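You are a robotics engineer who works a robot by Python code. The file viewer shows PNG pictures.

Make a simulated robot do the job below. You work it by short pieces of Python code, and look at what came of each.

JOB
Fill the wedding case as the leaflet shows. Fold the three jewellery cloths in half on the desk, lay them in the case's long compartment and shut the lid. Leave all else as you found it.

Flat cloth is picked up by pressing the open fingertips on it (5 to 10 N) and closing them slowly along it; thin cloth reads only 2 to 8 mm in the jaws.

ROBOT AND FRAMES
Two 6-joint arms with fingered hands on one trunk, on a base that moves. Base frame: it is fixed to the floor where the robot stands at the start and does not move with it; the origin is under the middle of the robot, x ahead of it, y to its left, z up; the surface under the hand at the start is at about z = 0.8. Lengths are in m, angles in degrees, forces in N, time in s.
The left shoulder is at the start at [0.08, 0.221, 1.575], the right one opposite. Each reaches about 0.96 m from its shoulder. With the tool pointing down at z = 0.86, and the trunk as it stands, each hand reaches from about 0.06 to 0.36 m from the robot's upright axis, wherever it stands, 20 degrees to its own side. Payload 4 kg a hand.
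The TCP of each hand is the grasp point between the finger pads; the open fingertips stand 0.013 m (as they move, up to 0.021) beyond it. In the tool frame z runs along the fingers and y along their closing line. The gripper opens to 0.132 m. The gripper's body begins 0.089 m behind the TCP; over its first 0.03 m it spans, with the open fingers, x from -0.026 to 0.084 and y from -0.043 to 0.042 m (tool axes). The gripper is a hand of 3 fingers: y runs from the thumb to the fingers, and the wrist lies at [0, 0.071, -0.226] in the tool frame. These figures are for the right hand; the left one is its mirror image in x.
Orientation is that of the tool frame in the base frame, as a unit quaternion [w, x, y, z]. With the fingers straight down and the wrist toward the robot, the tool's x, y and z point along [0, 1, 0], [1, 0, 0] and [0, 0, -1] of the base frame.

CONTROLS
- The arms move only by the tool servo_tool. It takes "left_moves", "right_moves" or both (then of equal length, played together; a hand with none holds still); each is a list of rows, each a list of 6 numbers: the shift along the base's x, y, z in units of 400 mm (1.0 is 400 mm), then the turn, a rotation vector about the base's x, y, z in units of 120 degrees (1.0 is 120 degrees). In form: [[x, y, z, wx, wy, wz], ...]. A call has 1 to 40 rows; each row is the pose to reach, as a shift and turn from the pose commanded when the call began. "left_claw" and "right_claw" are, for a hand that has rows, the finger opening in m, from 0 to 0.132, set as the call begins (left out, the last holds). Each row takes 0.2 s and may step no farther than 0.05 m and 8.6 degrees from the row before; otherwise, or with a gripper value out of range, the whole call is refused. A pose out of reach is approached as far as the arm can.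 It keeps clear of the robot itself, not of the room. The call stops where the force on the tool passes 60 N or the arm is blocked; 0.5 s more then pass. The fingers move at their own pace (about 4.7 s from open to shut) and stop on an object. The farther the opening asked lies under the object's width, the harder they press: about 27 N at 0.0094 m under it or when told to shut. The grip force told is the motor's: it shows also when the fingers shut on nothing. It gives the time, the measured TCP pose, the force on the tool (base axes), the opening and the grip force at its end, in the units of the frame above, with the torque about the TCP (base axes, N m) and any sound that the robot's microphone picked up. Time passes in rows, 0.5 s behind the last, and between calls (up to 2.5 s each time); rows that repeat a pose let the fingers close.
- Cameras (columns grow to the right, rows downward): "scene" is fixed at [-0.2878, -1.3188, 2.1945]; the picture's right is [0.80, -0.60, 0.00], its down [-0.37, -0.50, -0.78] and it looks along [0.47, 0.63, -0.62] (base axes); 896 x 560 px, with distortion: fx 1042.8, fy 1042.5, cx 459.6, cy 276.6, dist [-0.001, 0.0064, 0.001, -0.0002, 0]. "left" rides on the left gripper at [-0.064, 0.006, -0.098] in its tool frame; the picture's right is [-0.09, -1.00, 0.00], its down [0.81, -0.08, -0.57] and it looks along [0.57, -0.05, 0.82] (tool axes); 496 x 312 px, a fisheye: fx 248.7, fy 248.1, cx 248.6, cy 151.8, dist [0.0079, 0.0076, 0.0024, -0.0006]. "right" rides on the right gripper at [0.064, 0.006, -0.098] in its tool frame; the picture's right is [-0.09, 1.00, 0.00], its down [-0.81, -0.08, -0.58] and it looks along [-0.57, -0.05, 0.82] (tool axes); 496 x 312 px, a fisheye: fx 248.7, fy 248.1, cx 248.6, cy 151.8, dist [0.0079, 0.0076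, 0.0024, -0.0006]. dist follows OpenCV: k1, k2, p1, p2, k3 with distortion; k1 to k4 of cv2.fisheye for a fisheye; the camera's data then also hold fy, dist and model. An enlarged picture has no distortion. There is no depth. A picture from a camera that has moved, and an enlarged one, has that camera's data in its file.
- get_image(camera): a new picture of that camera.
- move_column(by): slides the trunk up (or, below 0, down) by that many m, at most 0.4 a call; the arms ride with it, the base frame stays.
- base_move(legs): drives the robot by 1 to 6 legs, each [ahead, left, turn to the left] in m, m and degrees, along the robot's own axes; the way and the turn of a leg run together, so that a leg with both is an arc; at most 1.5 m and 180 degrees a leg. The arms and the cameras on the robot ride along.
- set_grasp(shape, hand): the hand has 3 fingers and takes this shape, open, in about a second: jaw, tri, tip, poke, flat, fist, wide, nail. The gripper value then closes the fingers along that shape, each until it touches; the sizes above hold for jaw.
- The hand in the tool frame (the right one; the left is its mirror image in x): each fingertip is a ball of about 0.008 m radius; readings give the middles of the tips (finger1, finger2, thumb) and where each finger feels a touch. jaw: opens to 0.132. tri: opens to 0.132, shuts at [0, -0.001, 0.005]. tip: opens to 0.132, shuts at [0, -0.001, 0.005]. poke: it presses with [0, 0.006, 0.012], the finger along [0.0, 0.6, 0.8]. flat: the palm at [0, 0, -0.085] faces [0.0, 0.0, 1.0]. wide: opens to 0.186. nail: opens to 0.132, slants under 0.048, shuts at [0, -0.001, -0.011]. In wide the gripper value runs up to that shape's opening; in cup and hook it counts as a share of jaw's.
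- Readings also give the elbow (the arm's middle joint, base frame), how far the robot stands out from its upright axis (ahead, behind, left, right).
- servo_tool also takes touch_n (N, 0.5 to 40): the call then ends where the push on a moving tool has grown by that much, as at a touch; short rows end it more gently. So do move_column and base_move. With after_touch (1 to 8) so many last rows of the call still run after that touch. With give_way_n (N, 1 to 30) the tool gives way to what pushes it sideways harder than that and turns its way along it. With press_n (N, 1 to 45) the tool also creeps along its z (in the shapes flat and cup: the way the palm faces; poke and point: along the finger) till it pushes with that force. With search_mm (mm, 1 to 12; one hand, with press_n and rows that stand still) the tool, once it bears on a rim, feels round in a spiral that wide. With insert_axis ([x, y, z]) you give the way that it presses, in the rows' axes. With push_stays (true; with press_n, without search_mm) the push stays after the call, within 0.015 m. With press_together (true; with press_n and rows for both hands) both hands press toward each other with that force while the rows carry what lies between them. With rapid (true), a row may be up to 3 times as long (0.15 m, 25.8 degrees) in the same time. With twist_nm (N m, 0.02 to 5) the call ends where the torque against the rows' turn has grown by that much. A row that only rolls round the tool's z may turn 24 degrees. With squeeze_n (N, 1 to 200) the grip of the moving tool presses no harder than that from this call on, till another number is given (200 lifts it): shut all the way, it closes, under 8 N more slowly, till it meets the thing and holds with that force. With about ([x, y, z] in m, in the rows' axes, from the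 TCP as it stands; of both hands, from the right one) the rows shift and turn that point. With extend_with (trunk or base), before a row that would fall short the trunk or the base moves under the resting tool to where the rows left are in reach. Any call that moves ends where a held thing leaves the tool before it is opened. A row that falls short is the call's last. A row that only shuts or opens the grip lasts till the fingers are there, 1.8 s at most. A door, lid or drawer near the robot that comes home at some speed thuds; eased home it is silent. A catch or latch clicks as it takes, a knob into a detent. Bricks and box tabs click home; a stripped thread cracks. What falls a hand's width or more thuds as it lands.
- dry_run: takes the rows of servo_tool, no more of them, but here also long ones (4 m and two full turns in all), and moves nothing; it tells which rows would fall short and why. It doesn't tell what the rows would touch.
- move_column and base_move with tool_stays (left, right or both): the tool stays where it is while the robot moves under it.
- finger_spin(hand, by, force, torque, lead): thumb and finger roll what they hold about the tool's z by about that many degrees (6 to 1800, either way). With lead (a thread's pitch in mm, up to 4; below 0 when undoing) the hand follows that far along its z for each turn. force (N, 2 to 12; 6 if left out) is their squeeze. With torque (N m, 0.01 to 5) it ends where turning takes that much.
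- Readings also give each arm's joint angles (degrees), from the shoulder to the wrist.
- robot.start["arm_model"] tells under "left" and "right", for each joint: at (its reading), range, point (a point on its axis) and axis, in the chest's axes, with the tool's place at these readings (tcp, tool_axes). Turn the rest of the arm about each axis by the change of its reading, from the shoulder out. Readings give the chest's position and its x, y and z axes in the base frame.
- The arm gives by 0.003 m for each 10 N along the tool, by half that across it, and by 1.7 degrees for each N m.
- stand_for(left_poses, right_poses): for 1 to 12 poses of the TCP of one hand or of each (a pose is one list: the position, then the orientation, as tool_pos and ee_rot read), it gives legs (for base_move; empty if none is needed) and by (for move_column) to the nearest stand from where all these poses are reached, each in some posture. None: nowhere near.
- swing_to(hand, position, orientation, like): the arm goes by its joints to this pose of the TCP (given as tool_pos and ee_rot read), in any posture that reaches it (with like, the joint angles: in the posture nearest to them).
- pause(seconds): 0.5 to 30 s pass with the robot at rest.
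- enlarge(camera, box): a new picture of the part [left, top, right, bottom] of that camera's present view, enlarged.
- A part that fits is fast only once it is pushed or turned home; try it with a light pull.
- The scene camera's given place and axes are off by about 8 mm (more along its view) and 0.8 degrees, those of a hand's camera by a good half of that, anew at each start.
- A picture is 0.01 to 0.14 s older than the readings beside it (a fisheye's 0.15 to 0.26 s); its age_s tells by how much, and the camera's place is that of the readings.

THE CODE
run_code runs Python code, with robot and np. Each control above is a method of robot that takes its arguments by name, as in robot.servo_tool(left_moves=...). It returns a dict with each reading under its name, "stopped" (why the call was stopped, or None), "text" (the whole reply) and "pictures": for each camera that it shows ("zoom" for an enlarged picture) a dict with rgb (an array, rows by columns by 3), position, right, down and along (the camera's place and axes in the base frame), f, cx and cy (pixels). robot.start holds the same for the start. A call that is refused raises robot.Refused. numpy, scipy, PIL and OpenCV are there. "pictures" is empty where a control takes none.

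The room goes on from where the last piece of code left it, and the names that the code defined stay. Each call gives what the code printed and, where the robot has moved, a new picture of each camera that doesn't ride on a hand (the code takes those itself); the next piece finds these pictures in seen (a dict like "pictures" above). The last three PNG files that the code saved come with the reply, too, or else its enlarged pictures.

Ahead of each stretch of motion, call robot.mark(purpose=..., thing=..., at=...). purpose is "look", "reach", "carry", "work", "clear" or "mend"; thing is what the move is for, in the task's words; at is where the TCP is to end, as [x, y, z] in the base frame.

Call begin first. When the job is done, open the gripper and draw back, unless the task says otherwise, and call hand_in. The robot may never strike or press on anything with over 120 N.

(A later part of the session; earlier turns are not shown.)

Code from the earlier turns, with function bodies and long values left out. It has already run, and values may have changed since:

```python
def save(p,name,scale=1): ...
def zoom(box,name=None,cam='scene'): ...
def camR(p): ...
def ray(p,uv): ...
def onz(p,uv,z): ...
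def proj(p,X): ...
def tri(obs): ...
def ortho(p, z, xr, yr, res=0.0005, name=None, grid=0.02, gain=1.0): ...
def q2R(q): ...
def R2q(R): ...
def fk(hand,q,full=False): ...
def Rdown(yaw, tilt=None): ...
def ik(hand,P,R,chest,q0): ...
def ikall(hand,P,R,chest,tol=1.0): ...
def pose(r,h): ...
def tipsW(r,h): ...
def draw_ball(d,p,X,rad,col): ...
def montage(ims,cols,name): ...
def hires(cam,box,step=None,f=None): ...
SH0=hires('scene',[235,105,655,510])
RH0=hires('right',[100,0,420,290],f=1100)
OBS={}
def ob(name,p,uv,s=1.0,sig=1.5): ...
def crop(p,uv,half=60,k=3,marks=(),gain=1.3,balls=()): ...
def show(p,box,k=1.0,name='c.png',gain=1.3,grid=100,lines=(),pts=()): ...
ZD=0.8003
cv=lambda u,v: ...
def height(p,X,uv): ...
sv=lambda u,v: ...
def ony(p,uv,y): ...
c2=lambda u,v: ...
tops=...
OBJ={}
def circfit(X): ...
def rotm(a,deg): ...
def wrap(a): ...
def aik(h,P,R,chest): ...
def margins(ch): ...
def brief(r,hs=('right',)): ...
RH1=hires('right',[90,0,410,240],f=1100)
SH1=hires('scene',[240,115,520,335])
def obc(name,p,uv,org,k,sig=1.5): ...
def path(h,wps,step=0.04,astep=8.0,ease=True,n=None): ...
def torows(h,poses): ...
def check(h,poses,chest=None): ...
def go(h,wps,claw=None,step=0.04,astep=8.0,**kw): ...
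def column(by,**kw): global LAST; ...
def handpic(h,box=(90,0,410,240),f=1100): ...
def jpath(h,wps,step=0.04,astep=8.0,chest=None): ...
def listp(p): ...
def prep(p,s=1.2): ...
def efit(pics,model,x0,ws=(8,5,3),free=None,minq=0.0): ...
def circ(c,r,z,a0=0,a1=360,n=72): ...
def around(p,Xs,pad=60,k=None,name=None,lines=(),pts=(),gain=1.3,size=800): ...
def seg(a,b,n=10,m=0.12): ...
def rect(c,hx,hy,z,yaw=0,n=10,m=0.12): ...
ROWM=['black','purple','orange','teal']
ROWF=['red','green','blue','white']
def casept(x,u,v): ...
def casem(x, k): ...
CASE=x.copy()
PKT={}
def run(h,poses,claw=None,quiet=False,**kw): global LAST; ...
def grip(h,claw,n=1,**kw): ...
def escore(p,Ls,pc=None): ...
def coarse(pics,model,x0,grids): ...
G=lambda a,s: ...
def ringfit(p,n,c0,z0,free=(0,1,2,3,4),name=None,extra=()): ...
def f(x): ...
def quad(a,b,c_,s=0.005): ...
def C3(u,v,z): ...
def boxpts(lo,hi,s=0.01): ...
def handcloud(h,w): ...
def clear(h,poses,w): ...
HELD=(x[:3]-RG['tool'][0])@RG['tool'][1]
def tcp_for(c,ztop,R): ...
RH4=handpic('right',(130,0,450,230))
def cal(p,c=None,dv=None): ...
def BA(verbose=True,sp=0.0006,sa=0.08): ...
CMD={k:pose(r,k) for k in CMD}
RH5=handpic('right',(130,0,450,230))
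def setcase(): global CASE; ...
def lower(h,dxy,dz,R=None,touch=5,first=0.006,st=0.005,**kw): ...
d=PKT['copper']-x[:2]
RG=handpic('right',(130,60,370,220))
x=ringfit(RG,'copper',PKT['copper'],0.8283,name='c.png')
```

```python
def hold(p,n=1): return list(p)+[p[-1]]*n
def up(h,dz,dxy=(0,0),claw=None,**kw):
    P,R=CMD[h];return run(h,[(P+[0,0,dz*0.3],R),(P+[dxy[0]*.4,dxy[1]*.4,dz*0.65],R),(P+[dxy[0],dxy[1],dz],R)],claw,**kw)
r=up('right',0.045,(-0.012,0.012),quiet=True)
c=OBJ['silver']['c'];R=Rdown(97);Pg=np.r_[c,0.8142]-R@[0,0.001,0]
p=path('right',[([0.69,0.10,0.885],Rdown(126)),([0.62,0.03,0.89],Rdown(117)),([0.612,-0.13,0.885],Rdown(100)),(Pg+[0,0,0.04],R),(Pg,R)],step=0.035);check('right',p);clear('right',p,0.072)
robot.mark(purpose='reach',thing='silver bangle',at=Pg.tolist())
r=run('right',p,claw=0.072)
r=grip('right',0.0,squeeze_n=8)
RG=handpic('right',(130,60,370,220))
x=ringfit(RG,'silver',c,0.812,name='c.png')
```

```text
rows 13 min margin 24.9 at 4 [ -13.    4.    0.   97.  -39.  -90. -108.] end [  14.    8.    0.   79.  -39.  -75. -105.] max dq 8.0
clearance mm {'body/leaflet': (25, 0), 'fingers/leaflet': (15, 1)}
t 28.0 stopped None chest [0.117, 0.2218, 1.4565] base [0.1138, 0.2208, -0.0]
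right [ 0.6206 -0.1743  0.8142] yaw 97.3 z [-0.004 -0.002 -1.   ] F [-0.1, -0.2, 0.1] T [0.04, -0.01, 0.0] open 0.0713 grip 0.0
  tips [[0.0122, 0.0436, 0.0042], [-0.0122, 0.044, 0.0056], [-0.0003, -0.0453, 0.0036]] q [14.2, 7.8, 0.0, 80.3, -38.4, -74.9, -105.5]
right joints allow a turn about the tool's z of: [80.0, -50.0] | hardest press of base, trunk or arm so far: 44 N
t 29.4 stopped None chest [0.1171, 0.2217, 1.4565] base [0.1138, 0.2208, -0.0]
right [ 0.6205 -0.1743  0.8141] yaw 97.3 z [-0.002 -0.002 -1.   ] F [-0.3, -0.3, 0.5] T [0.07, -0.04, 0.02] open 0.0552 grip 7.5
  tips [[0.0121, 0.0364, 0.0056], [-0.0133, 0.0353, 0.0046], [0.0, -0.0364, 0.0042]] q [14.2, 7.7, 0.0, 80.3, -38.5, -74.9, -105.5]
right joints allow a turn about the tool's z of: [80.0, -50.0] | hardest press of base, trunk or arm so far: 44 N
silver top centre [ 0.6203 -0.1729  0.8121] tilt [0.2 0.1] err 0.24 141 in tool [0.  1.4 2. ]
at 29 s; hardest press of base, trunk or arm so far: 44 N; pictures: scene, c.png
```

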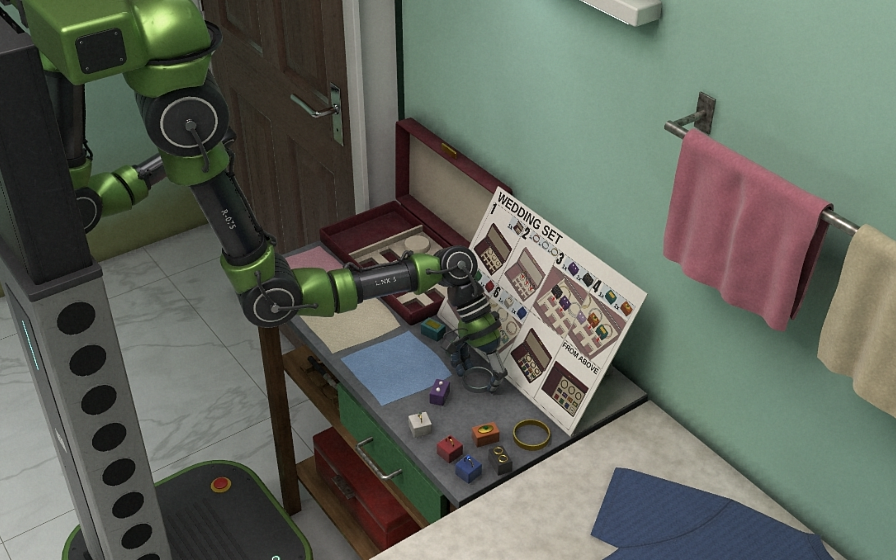

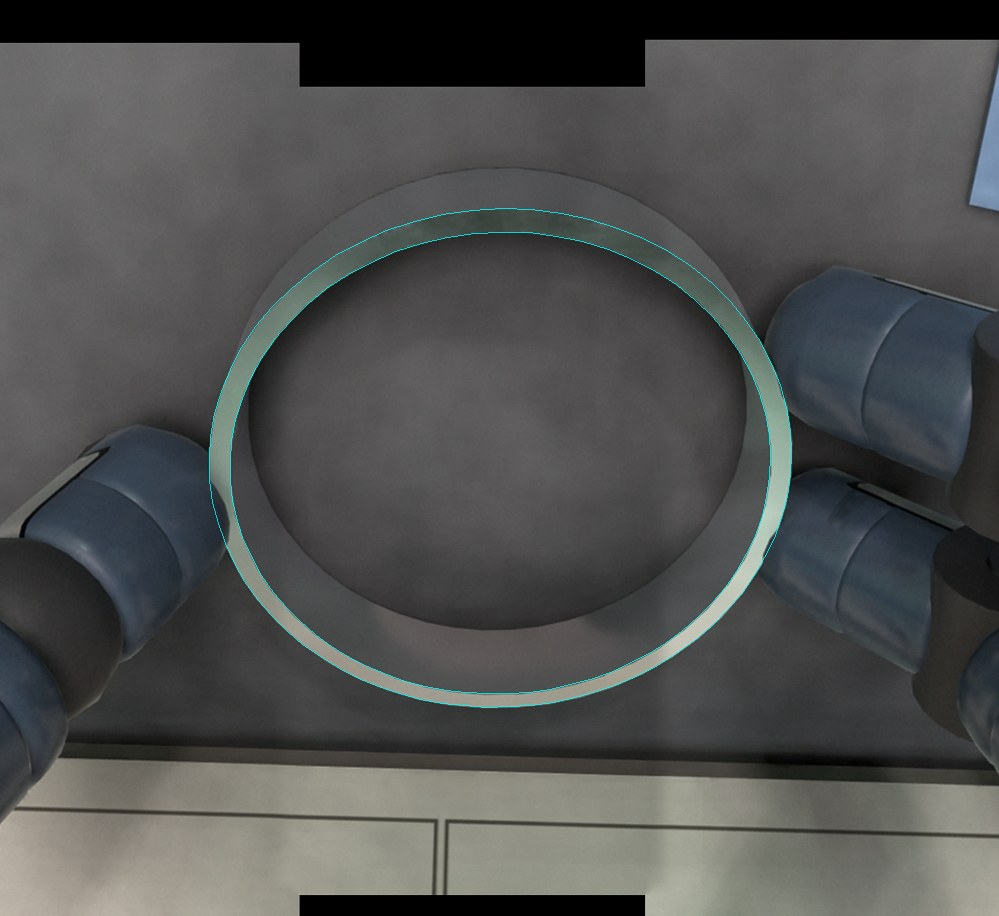

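```python
def setheld(x,p):
    global HELD
    HELD=(x[:3]-p['tool'][0])@p['tool'][1]
setheld(x,RG);P0=CMD['right'][0]
R=Rdown(135);Pt=tcp_for(PKT['silver'],0.8280,R)
p=hold(path('right',[(P0+[-0.002,0.0,0.055],Rdown(97)),([0.615,-0.07,0.888],Rdown(106)),([0.635,0.06,0.888],Rdown(120)),([0.715,0.135,0.878],Rdown(132)),(Pt+[0,0,0.03],R),(Pt+[0,0,0.02],R)],step=0.035));check('right',p);clear('right',p+[(Pt,R)],0.06)
robot.mark(purpose='carry',thing='silver bangle',at=Pt.tolist())
r=run('right',p)
RG=handpic('right',(110,0,400,220))
def pegl(n): return [circ(PKT[n],OBJ[n]['r']-0.0065,CASE[2]+.014),circ(PKT[n],OBJ[n]['r']-0.0025,CASE[2])]
x=ringfit(RG,'silver',PKT['silver'],(CMD['right'][0]+CMD['right'][1]@HELD)[2],name='c.png',extra=pegl('silver')+[circ(PKT['copper'],0.027,0.8282)]+rect(PKT['orange'],CASE[6],CASE[7],CASE[2],CASE[3]*1000)[:1]);print(PKT['silver']-x[:2])
```

```text
rows 16 min margin 25.1 at 7 [ -13.    5.    0.   96.  -39.  -90. -107.] end [ -22.   32.    0.   50.  -39.  -69. -103.] max dq 11.0
clearance mm {'body/lid': (28, 13), 'flange/lid': (29, 13), 'fingers/lid': (9, 16)}
t 32.9 stopped None chest [0.1175, 0.2227, 1.4565] base [0.1138, 0.2208, -0.0]
right [0.7681 0.1582 0.8501] yaw 134.7 z [-0.003  0.001 -1.   ] F [0.1, 0.4, -0.5] T [-0.07, 0.03, 0.0] open 0.055 grip 8.0
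  tips [[0.0121, 0.0364, 0.0056], [-0.0133, 0.0353, 0.0046], [0.0, -0.0364, 0.0042]] q [-21.5, 31.1, 0.0, 52.1, -38.8, -70.1, -103.8]
right joints allow a turn about the tool's z of: [40.0, -50.0] | hardest press of base, trunk or arm so far: 44 N
silver top centre [0.7676 0.1593 0.8482] tilt [0.4 0.3] err 0.25 130 in tool [-0.4  1.1  1.9]
[-0.00103846 -0.00098757]
at 33 s; hardest press of base, trunk or arm so far: 44 N; pictures: scene, c.png
```

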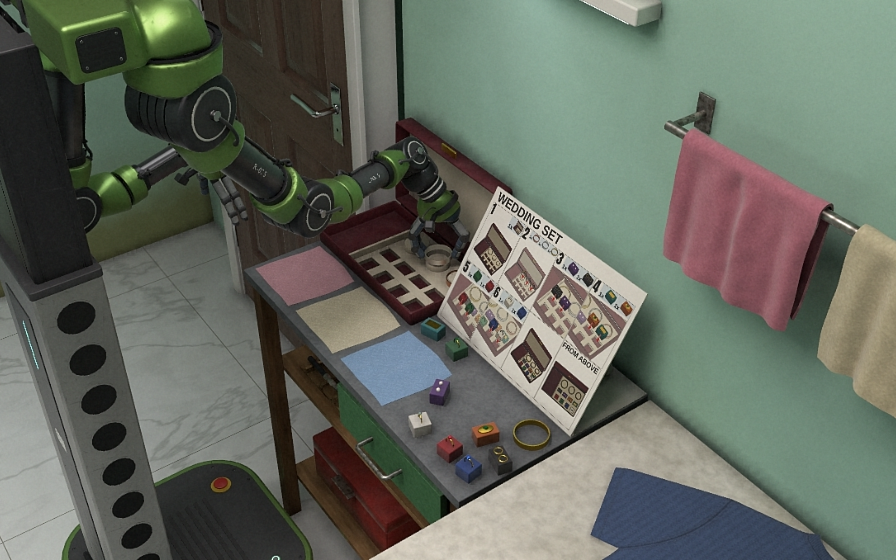

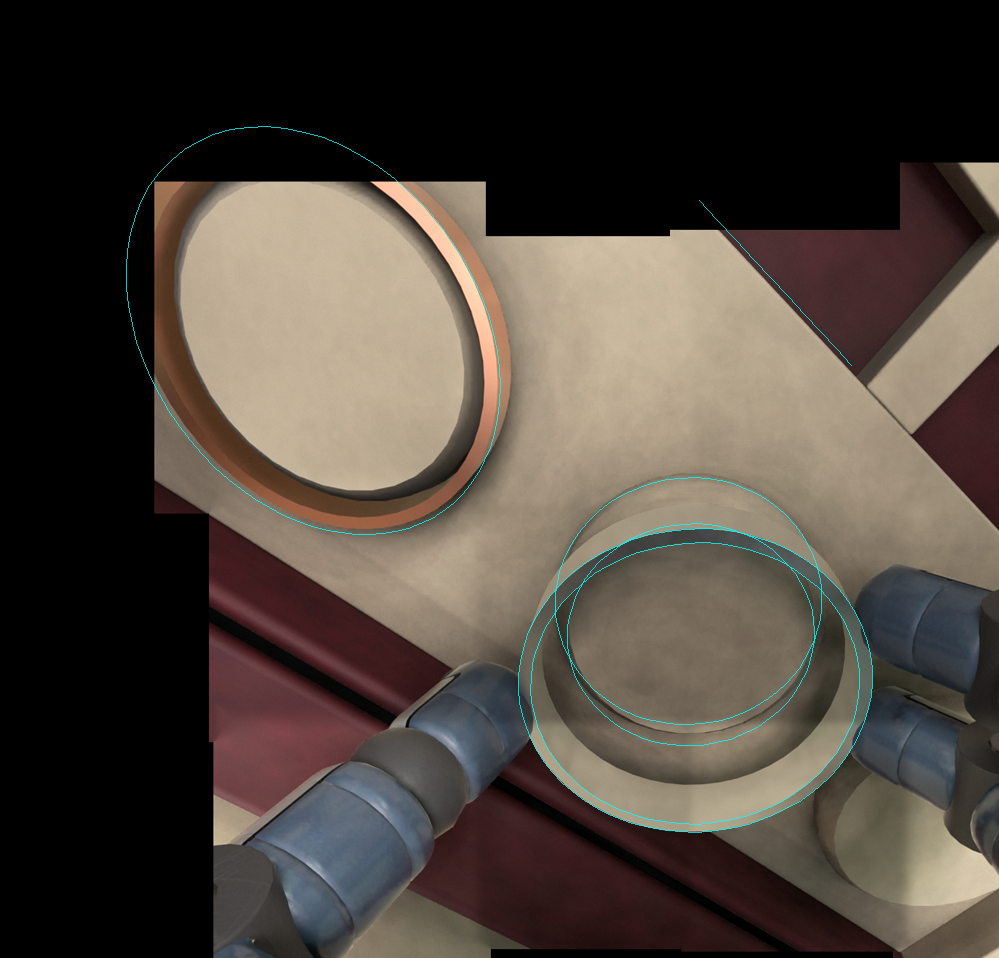

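```python
d=PKT['silver']-x[:2]
r=lower('right',d,x[2]-0.828+0.0003)
if not r['stopped']:
    robot.mark(purpose='clear',thing='silver bangle',at=(CMD['right'][0]+[0,0,0.04]).tolist())
    r=grip('right',0.064)
RG=handpic('right',(130,60,370,220))
x=ringfit(RG,'silver',PKT['silver'],0.8283,name='c.png')
z=zoom([400,200,500,290],'c2.png')
```

```text
t 34.2 stopped None chest [0.1178, 0.2229, 1.4565] base [0.1138, 0.2208, -0.0]
right [0.7671 0.1573 0.8299] yaw 134.7 z [-0.003  0.001 -1.   ] F [-0.6, 0.5, 1.0] T [-0.1, -0.02, -0.01] open 0.055 grip 7.9
  tips [[0.0121, 0.0364, 0.0056], [-0.0133, 0.0353, 0.0046], [0.0, -0.0364, 0.0042]] q [-21.5, 32.1, 0.0, 47.0, -39.9, -66.8, -100.9]
right joints allow a turn about the tool's z of: [30.0, -50.0] | hardest press of base, trunk or arm so far: 44 N
t 35.1 stopped None chest [0.1178, 0.2229, 1.4565] base [0.1138, 0.2208, -0.0]
right [0.7671 0.1573 0.8298] yaw 134.7 z [-0.003  0.003 -1.   ] F [0.0, 0.3, 0.2] T [-0.05, 0.01, 0.0] open 0.0628 grip 0.0
  tips [[0.0119, 0.0401, 0.0048], [-0.0119, 0.039, 0.0047], [-0.0001, -0.0396, 0.0046]] q [-21.5, 32.1, 0.0, 47.0, -39.8, -66.8, -101.0]
right joints allow a turn about the tool's z of: [30.0, -50.0] | hardest press of base, trunk or arm so far: 44 N
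silver top centre [0.7664 0.1585 0.828 ] tilt [0.  0.2] err 0.25 140 in tool [-0.4  1.3  1.8]
at 35 s; hardest press of base, trunk or arm so far: 44 N; pictures: scene, c.png, c2.png
```

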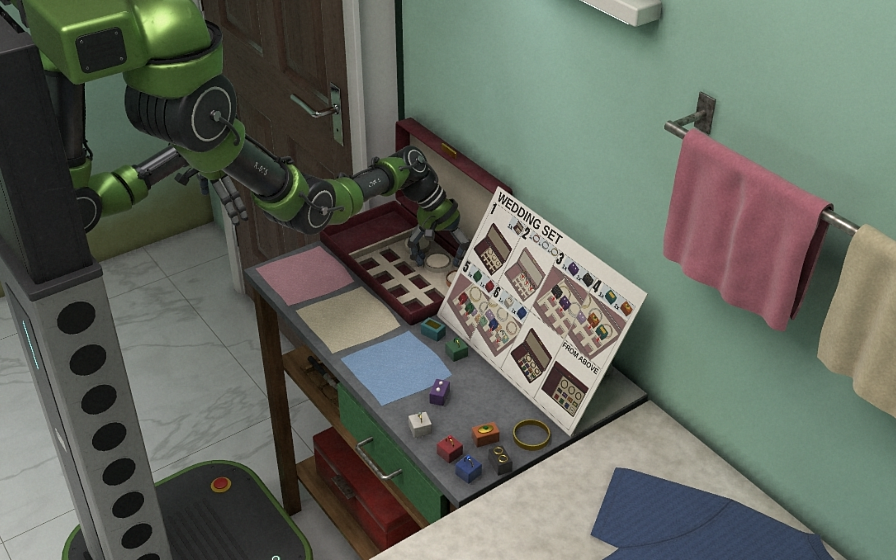

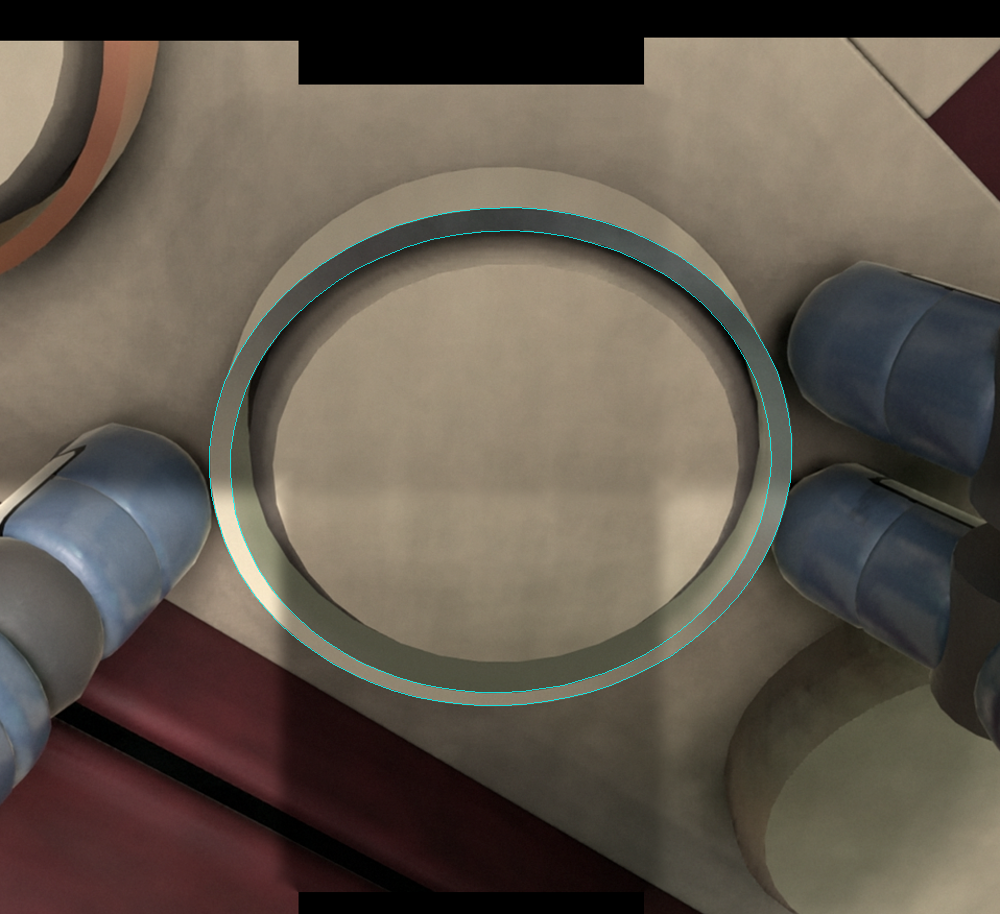

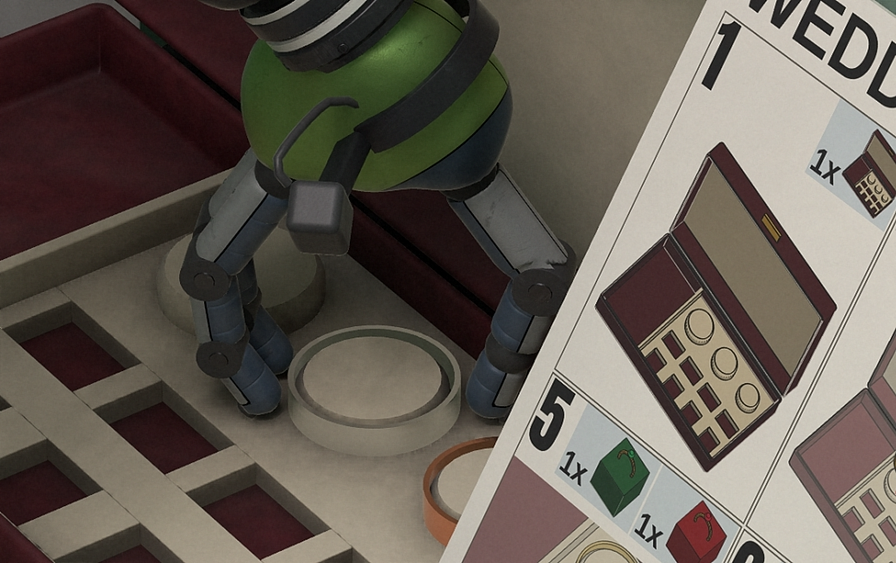

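```python
print('shirt corner',tri([(cal(SH0),sv(1411,1355)),(cal(RH0),(897/.7,1084/.7))]))
for n,uv in dict(div_top_back=(1121,438),div_bot_back=(1122,496),rim_fl_in=(70,470),floor_fl=(152,547)).items():
    print(n,np.round(ony(cal(SH1),(480+uv[0]/1.7,480+uv[1]/1.7),casept(CASE,.1117,.1195)[1] if 'div' in n else casept(CASE,-.08,.237)[1]),4))
S=cal(SH0)
for n,c in tops.items():
    X=onz(S,[c2(*u) for u in c],0.8253)[:,:2];OBJ[n]['c']=X.mean(0)
x,e,nn=efit([SH0,RH0],lambda x,k:[circ(x,.033,.812),circ(x,.031,.812)],OBJ['gold']['c'],ws=(4,3,2));print(x,e);OBJ['gold']['c']=x
```

```text
shirt corner (array([ 0.68185193, -0.4887935 ,  0.80093593]), [np.float64(0.0002595183780814868), np.float64(0.00025951837808151367)])
div_top_back [0.8115 0.2801 0.8309]
div_bot_back [0.8114 0.2801 0.8155]
rim_fl_in [0.6192 0.4001 0.8351]
floor_fl [0.6374 0.4001 0.8069]
[ 0.61108358 -0.34353043] 0.43778882535729047
at 35 s; hardest press of base, trunk or arm so far: 44 N; pictures: none, as the robot has not moved
```

```python
r=up('right',0.045,(-0.015,0.0),quiet=True)
c=OBJ['gold']['c'];R=Rdown(113);Pg=np.r_[c,0.8142]-R@[0,0.001,0]
p=path('right',[([0.68,0.13,0.887],Rdown(131)),([0.615,0.02,0.89],Rdown(125)),([0.595,-0.17,0.89],Rdown(118)),([0.603,-0.31,0.88],Rdown(114)),(Pg+[0,0,0.035],R),(Pg,R)],step=0.038);check('right',p);clear('right',p,0.078)
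robot.mark(purpose='reach',thing='gold bangle',at=Pg.tolist())
r=run('right',p,claw=0.078)
r=grip('right',0.0,squeeze_n=8)
RG=handpic('right',(130,60,370,220))
x=ringfit(RG,'gold',c,0.812,name='c.png')
```

```text
rows 17 min margin 28.9 at 3 [ -19.    7.    0.   94.  -37.  -86. -112.] end [  36.   17.    0.   68.  -25.  -52. -139.] max dq 10.0
clearance mm {}
t 40.7 stopped None chest [0.117, 0.2211, 1.4565] base [0.1138, 0.2208, -0.0]
right [ 0.6123 -0.3447  0.8137] yaw 113.1 z [ 0.002  0.002 -1.   ] F [-0.1, -0.5, -0.1] T [0.08, -0.01, 0.02] open 0.0775 grip 0.1
  tips [[0.0123, 0.0478, 0.0054], [-0.0118, 0.0466, 0.0058], [0.0001, -0.0473, 0.0041]] q [35.9, 16.3, 0.0, 68.9, -24.6, -52.2, -139.4]
right joints allow a turn about the tool's z of: [100.0, -20.0] | hardest press of base, trunk or arm so far: 44 N
t 42.2 stopped None chest [0.1171, 0.2211, 1.4565] base [0.1138, 0.2208, -0.0]
right [ 0.6124 -0.3447  0.8136] yaw 113.0 z [ 0.001  0.004 -1.   ] F [0.5, -0.5, 0.2] T [0.1, 0.07, 0.0] open 0.0612 grip 7.5
  tips [[0.0126, 0.0399, 0.0043], [-0.0118, 0.0392, 0.0055], [0.0, -0.0381, 0.0045]] q [35.9, 16.3, 0.0, 68.9, -24.6, -52.2, -139.4]
right joints allow a turn about the tool's z of: [100.0, -20.0] | hardest press of base, trunk or arm so far: 44 N
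gold top centre [ 0.6101 -0.3433  0.8122] tilt [-0.1 -0.2] err 0.25 138 in tool [1.6 2.2 1.4]
at 42 s; hardest press of base, trunk or arm so far: 44 N; pictures: scene, c.png
```

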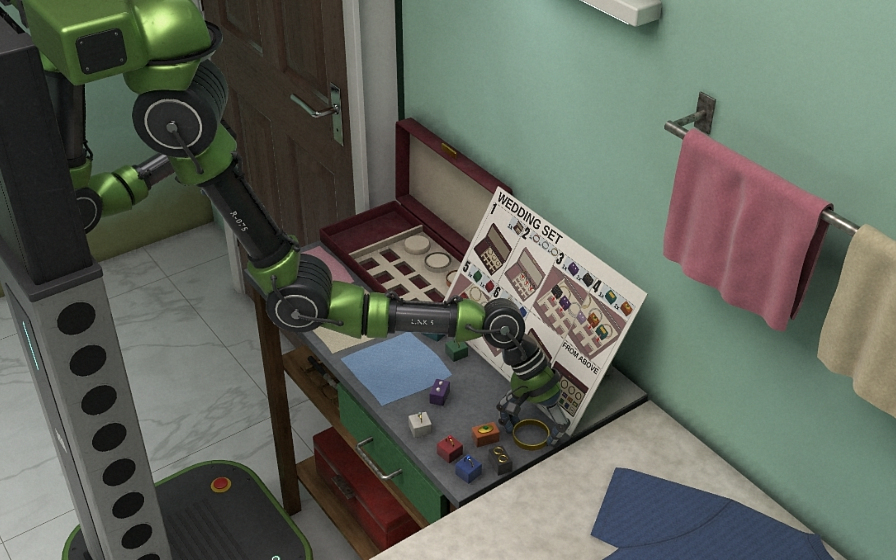

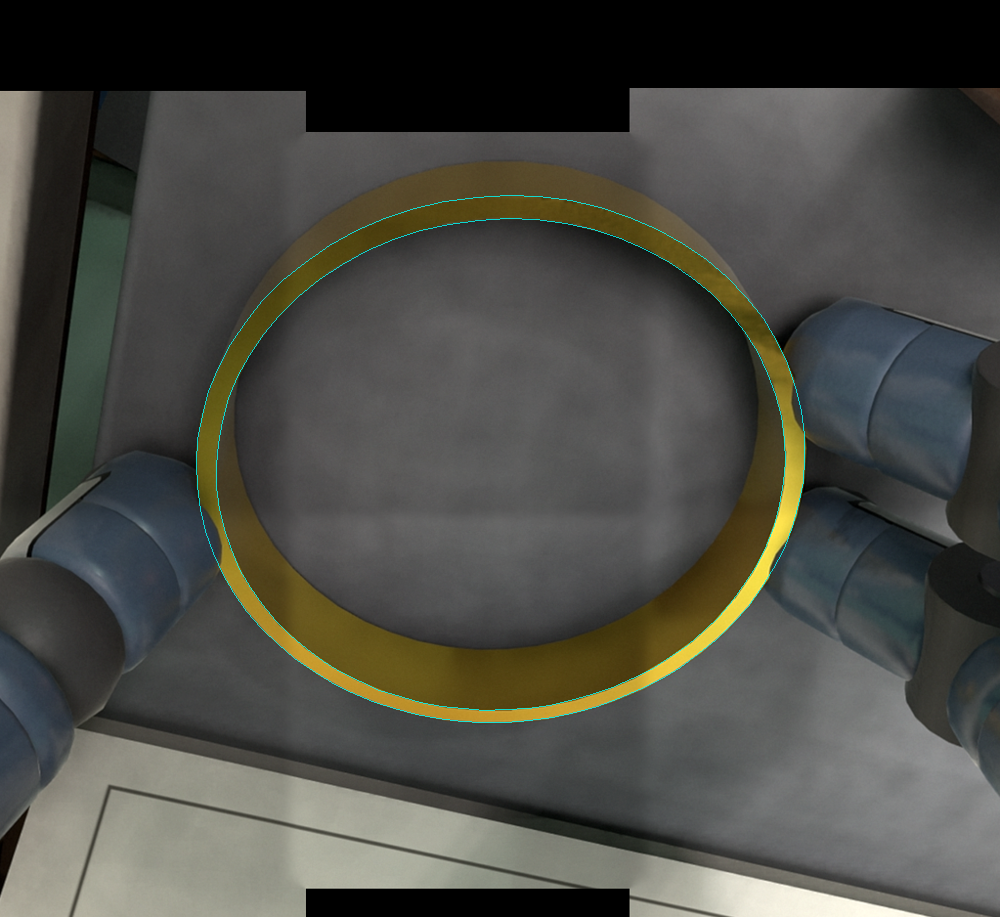

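```python
setheld(x,RG);P0=CMD['right'][0]
R=Rdown(146);Pt=tcp_for(PKT['gold'],0.8280,R)
p=hold(path('right',[(P0+[-0.002,0.002,0.055],Rdown(113)),([0.60,-0.22,0.888],Rdown(118)),([0.615,0.04,0.89],Rdown(130)),([0.71,0.195,0.878],Rdown(143)),(Pt+[-0.002,0,0.03],R),(Pt+[0,0,0.022],R)],step=0.038));check('right',p+[(Pt,R)]);clear('right',p+[(Pt,R)],0.063)
t=robot.dry_run(right_moves=torows('right',p+[(Pt,R)]))['text'];print(t)
if 'fall short' not in t:
    robot.mark(purpose='carry',thing='gold bangle',at=Pt.tolist())
    r=run('right',p)
    RG=handpic('right',(110,0,400,220))
    x=ringfit(RG,'gold',PKT['gold'],(CMD['right'][0]+CMD['right'][1]@HELD)[2],name='c.png',extra=pegl('gold')+[circ(PKT['silver'],0.030,0.8282)]+rect(PKT['black'],CASE[6],CASE[7],CASE[2],CASE[3]*1000)[:1]);print(PKT['gold']-x[:2])
```

```text
rows 22 min margin 6.7 at 21 [-28.  42.   0.  29. -42. -58. -98.] end [-28.  42.   0.  29. -42. -58. -98.] max dq 13.0
clearance mm {'body/lid': (28, 18), 'fingers/lid': (1, 21)}
every row is in reach
right fingertips at the last pose, as now bent (base frame): [[0.73, 0.251, 0.825], [0.744, 0.27, 0.824], [0.803, 0.217, 0.826]]
t 47.5 stopped None chest [0.1179, 0.2232, 1.4565] base [0.1138, 0.2208, -0.0]
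right [0.7704 0.239  0.8515] yaw 146.5 z [-0.002 -0.001 -1.   ] F [0.0, 0.0, -0.2] T [-0.01, 0.02, 0.01] open 0.0612 grip 8.1
  tips [[0.0126, 0.0399, 0.0043], [-0.0118, 0.0392, 0.0055], [0.0, -0.0381, 0.0045]] q [-28.2, 36.8, 0.0, 42.6, -39.1, -63.9, -105.3]
right joints allow a turn about the tool's z of: [20.0, -50.0] | hardest press of base, trunk or arm so far: 44 N
gold top centre [0.7683 0.2386 0.8501] tilt [ 0.1 -0.4] err 0.28 140 in tool [1.5 1.5 1.4]
[-0.00076001  0.00012442]
at 48 s; hardest press of base, trunk or arm so far: 44 N; pictures: scene, c.png
```

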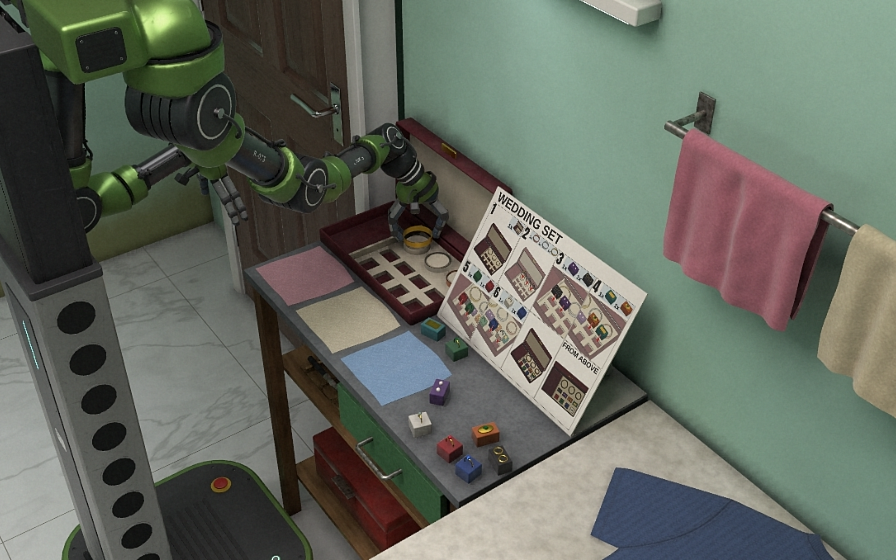

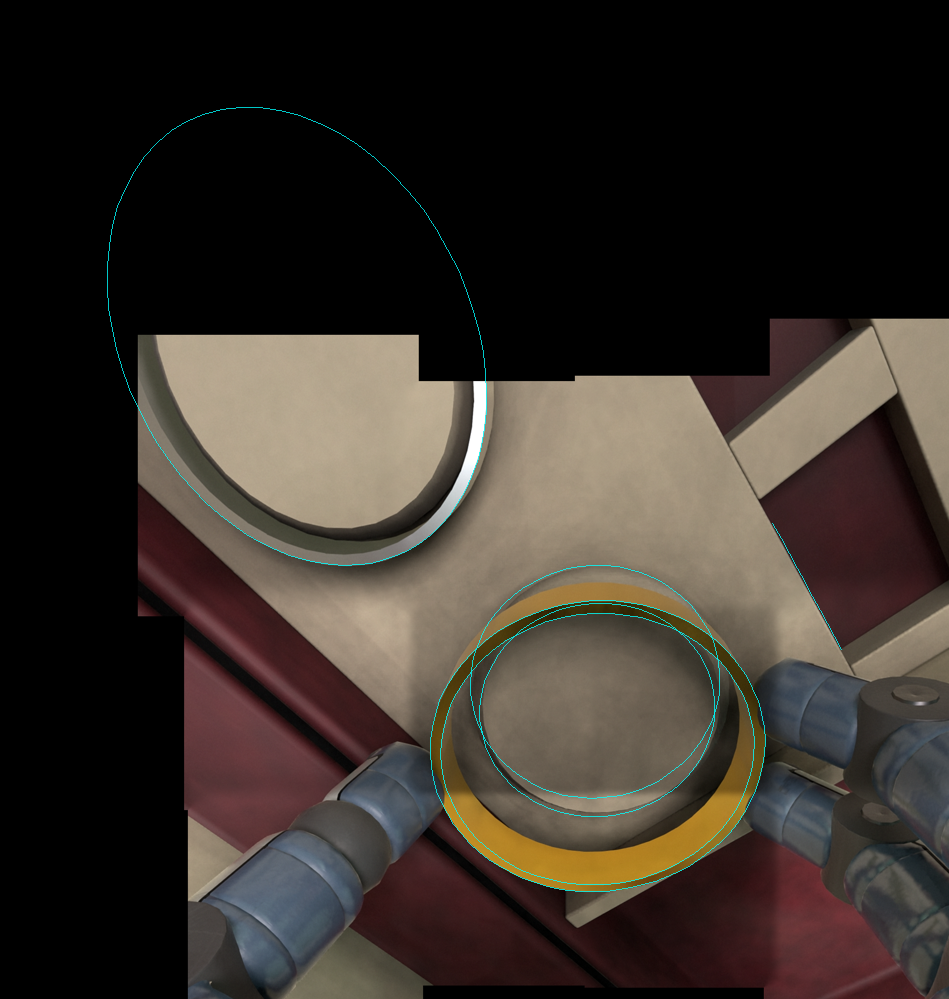

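```python
d=PKT['gold']-x[:2]
r=lower('right',d,x[2]-0.831,touch=4)
if not r['stopped']:
    robot.mark(purpose='clear',thing='gold bangle',at=(CMD['right'][0]+[0,0,0.04]).tolist())
    r=grip('right',0.0675)
RG=handpic('right',(130,60,370,220))
x=ringfit(RG,'gold',PKT['gold'],0.829,name='c.png')
z=zoom([380,190,480,280],'c2.png')
```

```text
t 48.8 stopped None chest [0.1169, 0.2233, 1.4565] base [0.1138, 0.2208, -0.0]
right [0.7689 0.239  0.8331] yaw 146.3 z [ 0.001 -0.002 -1.   ] F [-2.5, -0.4, 1.6] T [0.0, -0.07, -0.04] open 0.061 grip 7.9
  tips [[0.0126, 0.0399, 0.0043], [-0.0118, 0.0392, 0.0055], [0.0, -0.0381, 0.0045]] q [-28.3, 38.7, 0.0, 35.8, -40.9, -60.3, -101.6]
right joints allow a turn about the tool's z of: [10.0, -50.0] | hardest press of base, trunk or arm so far: 44 N
t 50.0 stopped None chest [0.1168, 0.2233, 1.4565] base [0.1138, 0.2208, -0.0]
right [0.7685 0.239  0.8322] yaw 146.3 z [ 0.    -0.004 -1.   ] F [-3.8, 0.1, 2.0] T [-0.01, -0.03, -0.01] open 0.0639 grip 0.0
  tips [[0.0119, 0.0431, 0.0048], [-0.0114, 0.042, 0.0048], [0.0, -0.0381, 0.0045]] q [-28.4, 38.7, 0.0, 35.6, -41.2, -60.2, -101.3]
right joints allow a turn about the tool's z of: [10.0, -50.0] | hardest press of base, trunk or arm so far: 44 N
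gold top centre [0.7649 0.2395 0.8291] tilt [ 1.3 -0.7] err 0.47 96 in tool [1.6 3.2 3.1]
at 50 s; hardest press of base, trunk or arm so far: 44 N; pictures: scene, c.png, c2.png
```

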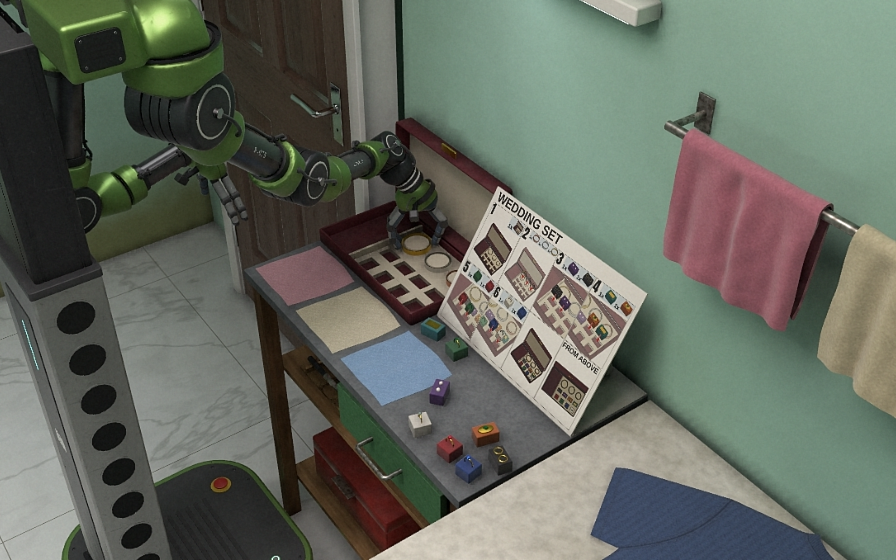

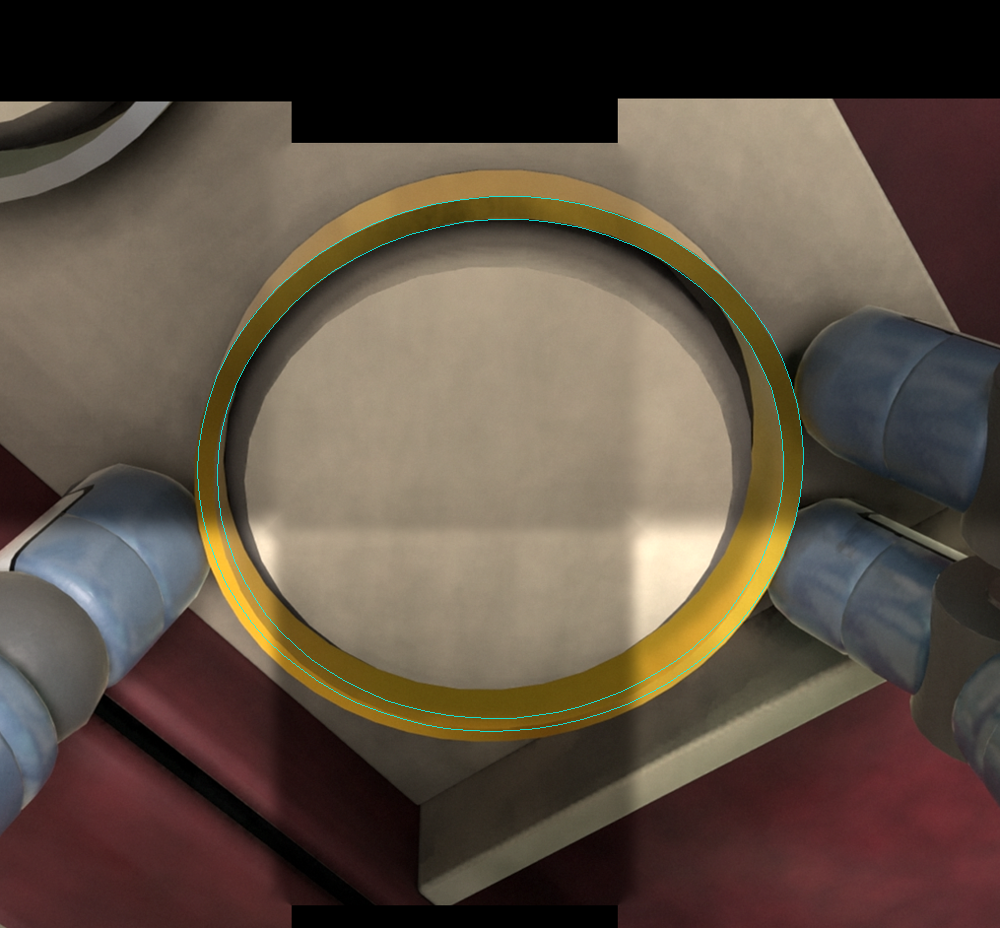

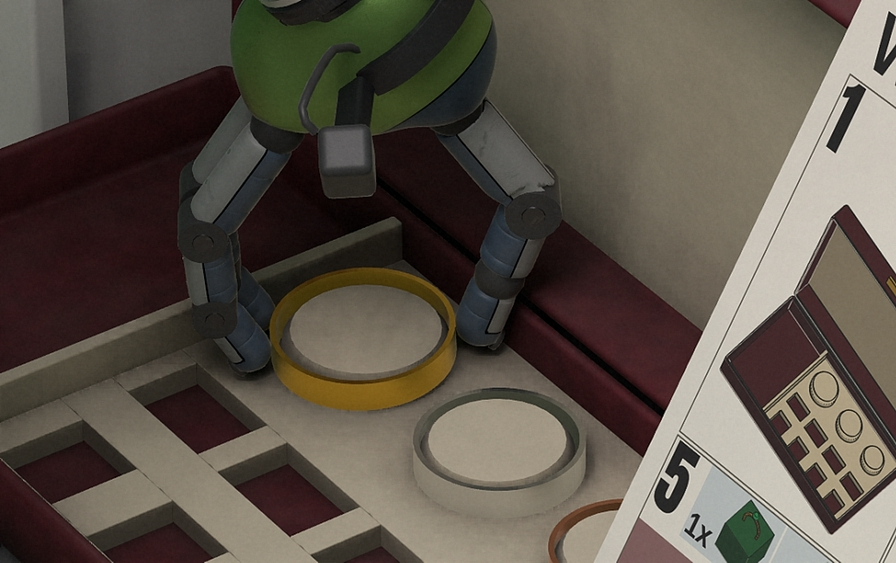

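```python
P,R=CMD['right']
r=run('right',[(P+[0,0,0.003],R),(P+[0,0,0.008],R),(P+[0,0,0.018],R),(P+[-0.004,-0.002,0.034],R),(P+[-0.012,-0.006,0.05],R)])
z=zoom([380,190,480,280]);z['cam']='scene'
m=lambda x,k:[circ(x,.033,x[2]),circ(x,.031,x[2])]
x,e,nn=efit([z],m,[*PKT['gold'],0.828],ws=(6,4,3),free=[0,1]);print(x,e,PKT['gold'])
show(z,(0,0,896,563),1.5,'c.png',lines=[circ(PKT[n],OBJ[n]['r'],0.828) for n in ('gold','silver','copper')]);
```

```text
t 51.5 stopped None chest [0.1174, 0.2231, 1.4565] base [0.1138, 0.2208, -0.0]
right [0.757  0.2327 0.8829] yaw 146.3 z [ 0.001 -0.002 -1.   ] F [-0.7, 0.2, -0.2] T [-0.02, -0.11, -0.01] open 0.0679 grip 0.0
  tips [[0.0127, 0.0422, 0.0048], [-0.0117, 0.0422, 0.0053], [-0.0003, -0.0438, 0.004]] q [-28.3, 31.6, 0.0, 56.8, -37.0, -71.1, -111.1]
right joints allow a turn about the tool's z of: [50.0, -50.0] | hardest press of base, trunk or arm so far: 44 N
[0.76561092 0.23955611 0.828     ] 0.3730694191147078 [0.76756384 0.23873784]
at 52 s; hardest press of base, trunk or arm so far: 44 N; pictures: scene, c.png
```

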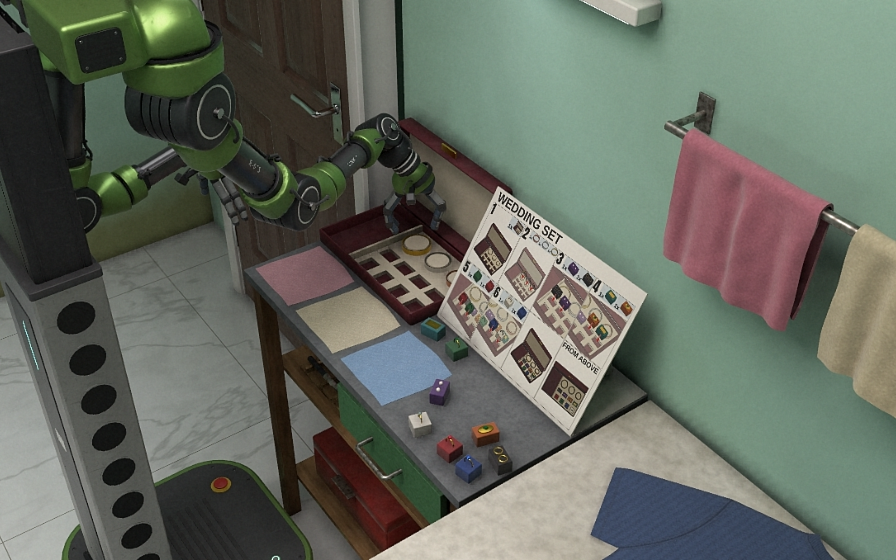

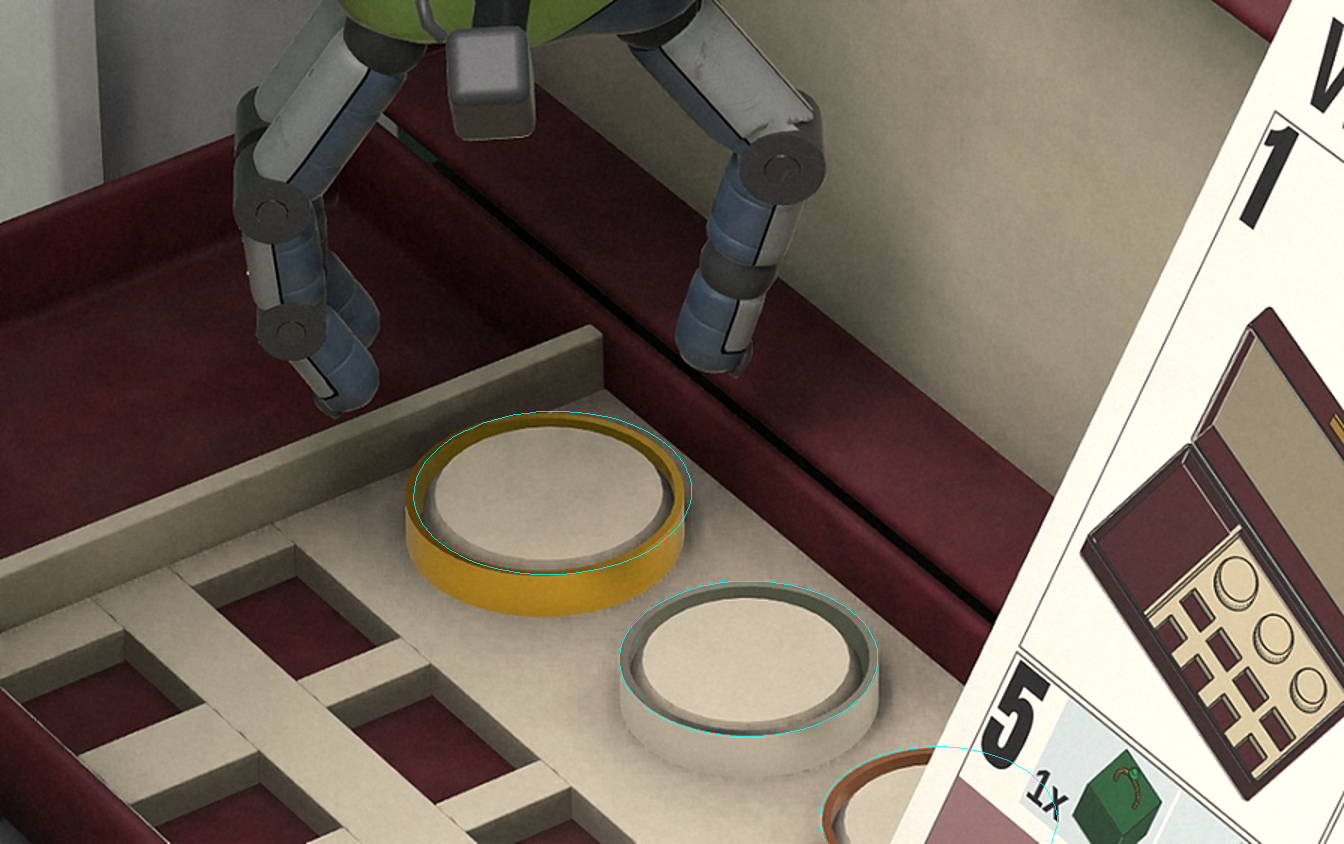

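```python
def boxedges(c,Rb,half,rho,cam,crease=False,bottom=True,n=12):
    """silhouette lines of a rounded box (centre c, axes Rb) seen from cam"""
    hi=np.array(half)-rho;o=(np.array(cam)-c)@Rb;L=[]
    for a in range(3):
        b,d=[i for i in range(3) if i!=a]
        for sb in(-1,1):
            for sd in(-1,1):
                e=np.zeros(3);e[b]=sb*hi[b];e[d]=sd*hi[d];v=o-e
                fb=v[b]*sb>0;fd=v[d]*sd>0
                if not bottom and a!=2 and sd<0: continue
                if fb!=fd:
                    nn=np.zeros(3);nn[b]=abs(v[d])*sb;nn[d]=abs(v[b])*sd;nn/=np.linalg.norm(nn)
                elif fb and fd and crease: nn=np.zeros(3);nn[b]=sb*.707;nn[d]=sd*.707
                else: continue
                p0=e+rho*nn;p1=p0.copy();p0[a]=-hi[a];p1[a]=hi[a]
                L.append(seg(p0,p1,n if a!=2 else 7,0.08)@Rb.T+c)
    return L
def fixedmodel(fn,pics,x0):
    return fn
DIM={}
ims=[]
for n,pics in (('purple',[SH0,RH0]),('orange',[SH0]),('black',[SH0]),('teal',[SH0,RH1]),('green',[SH0,RH0]),('white',[SH0,RH0]),('red',[SH0]),('blue',[SH0])):
    o=OBJ[n];sq=n in ROWF
    if sq: yaw=(o['a'][1]+o['b'][1]+(90 if abs(o['b'][1]+90-o['a'][1])<45 else -90))/2;hl=hs=0.0168
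    else:
        lg,sh=(o['a'],o['b']) if o['a'][0]>o['b'][0] else (o['b'],o['a']);yaw=lg[1];hl,hs=0.0218,0.0138
    cams=[cal(p)['position'] for p in pics]
    m=lambda x,k:boxedges(np.array([x[0],x[1],ZD+x[5]]),rotm([0,0,1],x[2]*1000),x[3:6],0.0015,cams[k],bottom=False)
    x=[*o['c'],yaw/1000,hl,hs,0.0125]
    x=coarse(pics,m,x,{0:G(.001,.0005),1:G(.001,.0005),2:G(.002,.001),5:G(.001,.0005)})
    x,e,nn=efit(pics,m,x,ws=(4,3,2,2),free=[0,1,2,3,4,5] if len(pics)>1 else [0,1,2,3,4]);print(n,np.round(x[:2],4),'yaw %.1f'%(x[2]*1000),np.round(x[3:]*2000,1),round(e,2),nn)
    o.update(c=x[:2],yaw=x[2]*1000);DIM[n]=x[3:]
    ims+=[around(p,m(x,k),pad=40,lines=m(x,k),size=380,gain=1.8) for k,p in enumerate(pics)]
montage(ims,4,'m.png')
```

```text
purple [ 0.538  -0.1615] yaw 36.8 [43.2 27.5 25.4] 0.26 74
orange [ 0.5404 -0.2987] yaw 163.5 [43.6 27.6 26. ] 0.23 37
black [ 0.5238 -0.3617] yaw 75.6 [43.6 27.6 24. ] 0.25 36
teal [ 0.6328 -0.0081] yaw 106.2 [43.2 27.6 26.4] 0.26 76
green [ 0.6352 -0.0844] yaw 84.7 [32.9 33.9 25.4] 0.26 68
white [ 0.4601 -0.2087] yaw 72.6 [34.4 33.6 25.5] 0.24 69
red [ 0.4681 -0.2884] yaw 96.3 [33.5 33.5 25. ] 0.22 37
blue [ 0.4657 -0.3463] yaw 99.2 [34.3 32.3 27. ] 0.07 36
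at 52 s; hardest press of base, trunk or arm so far: 44 N; pictures: m.png
```

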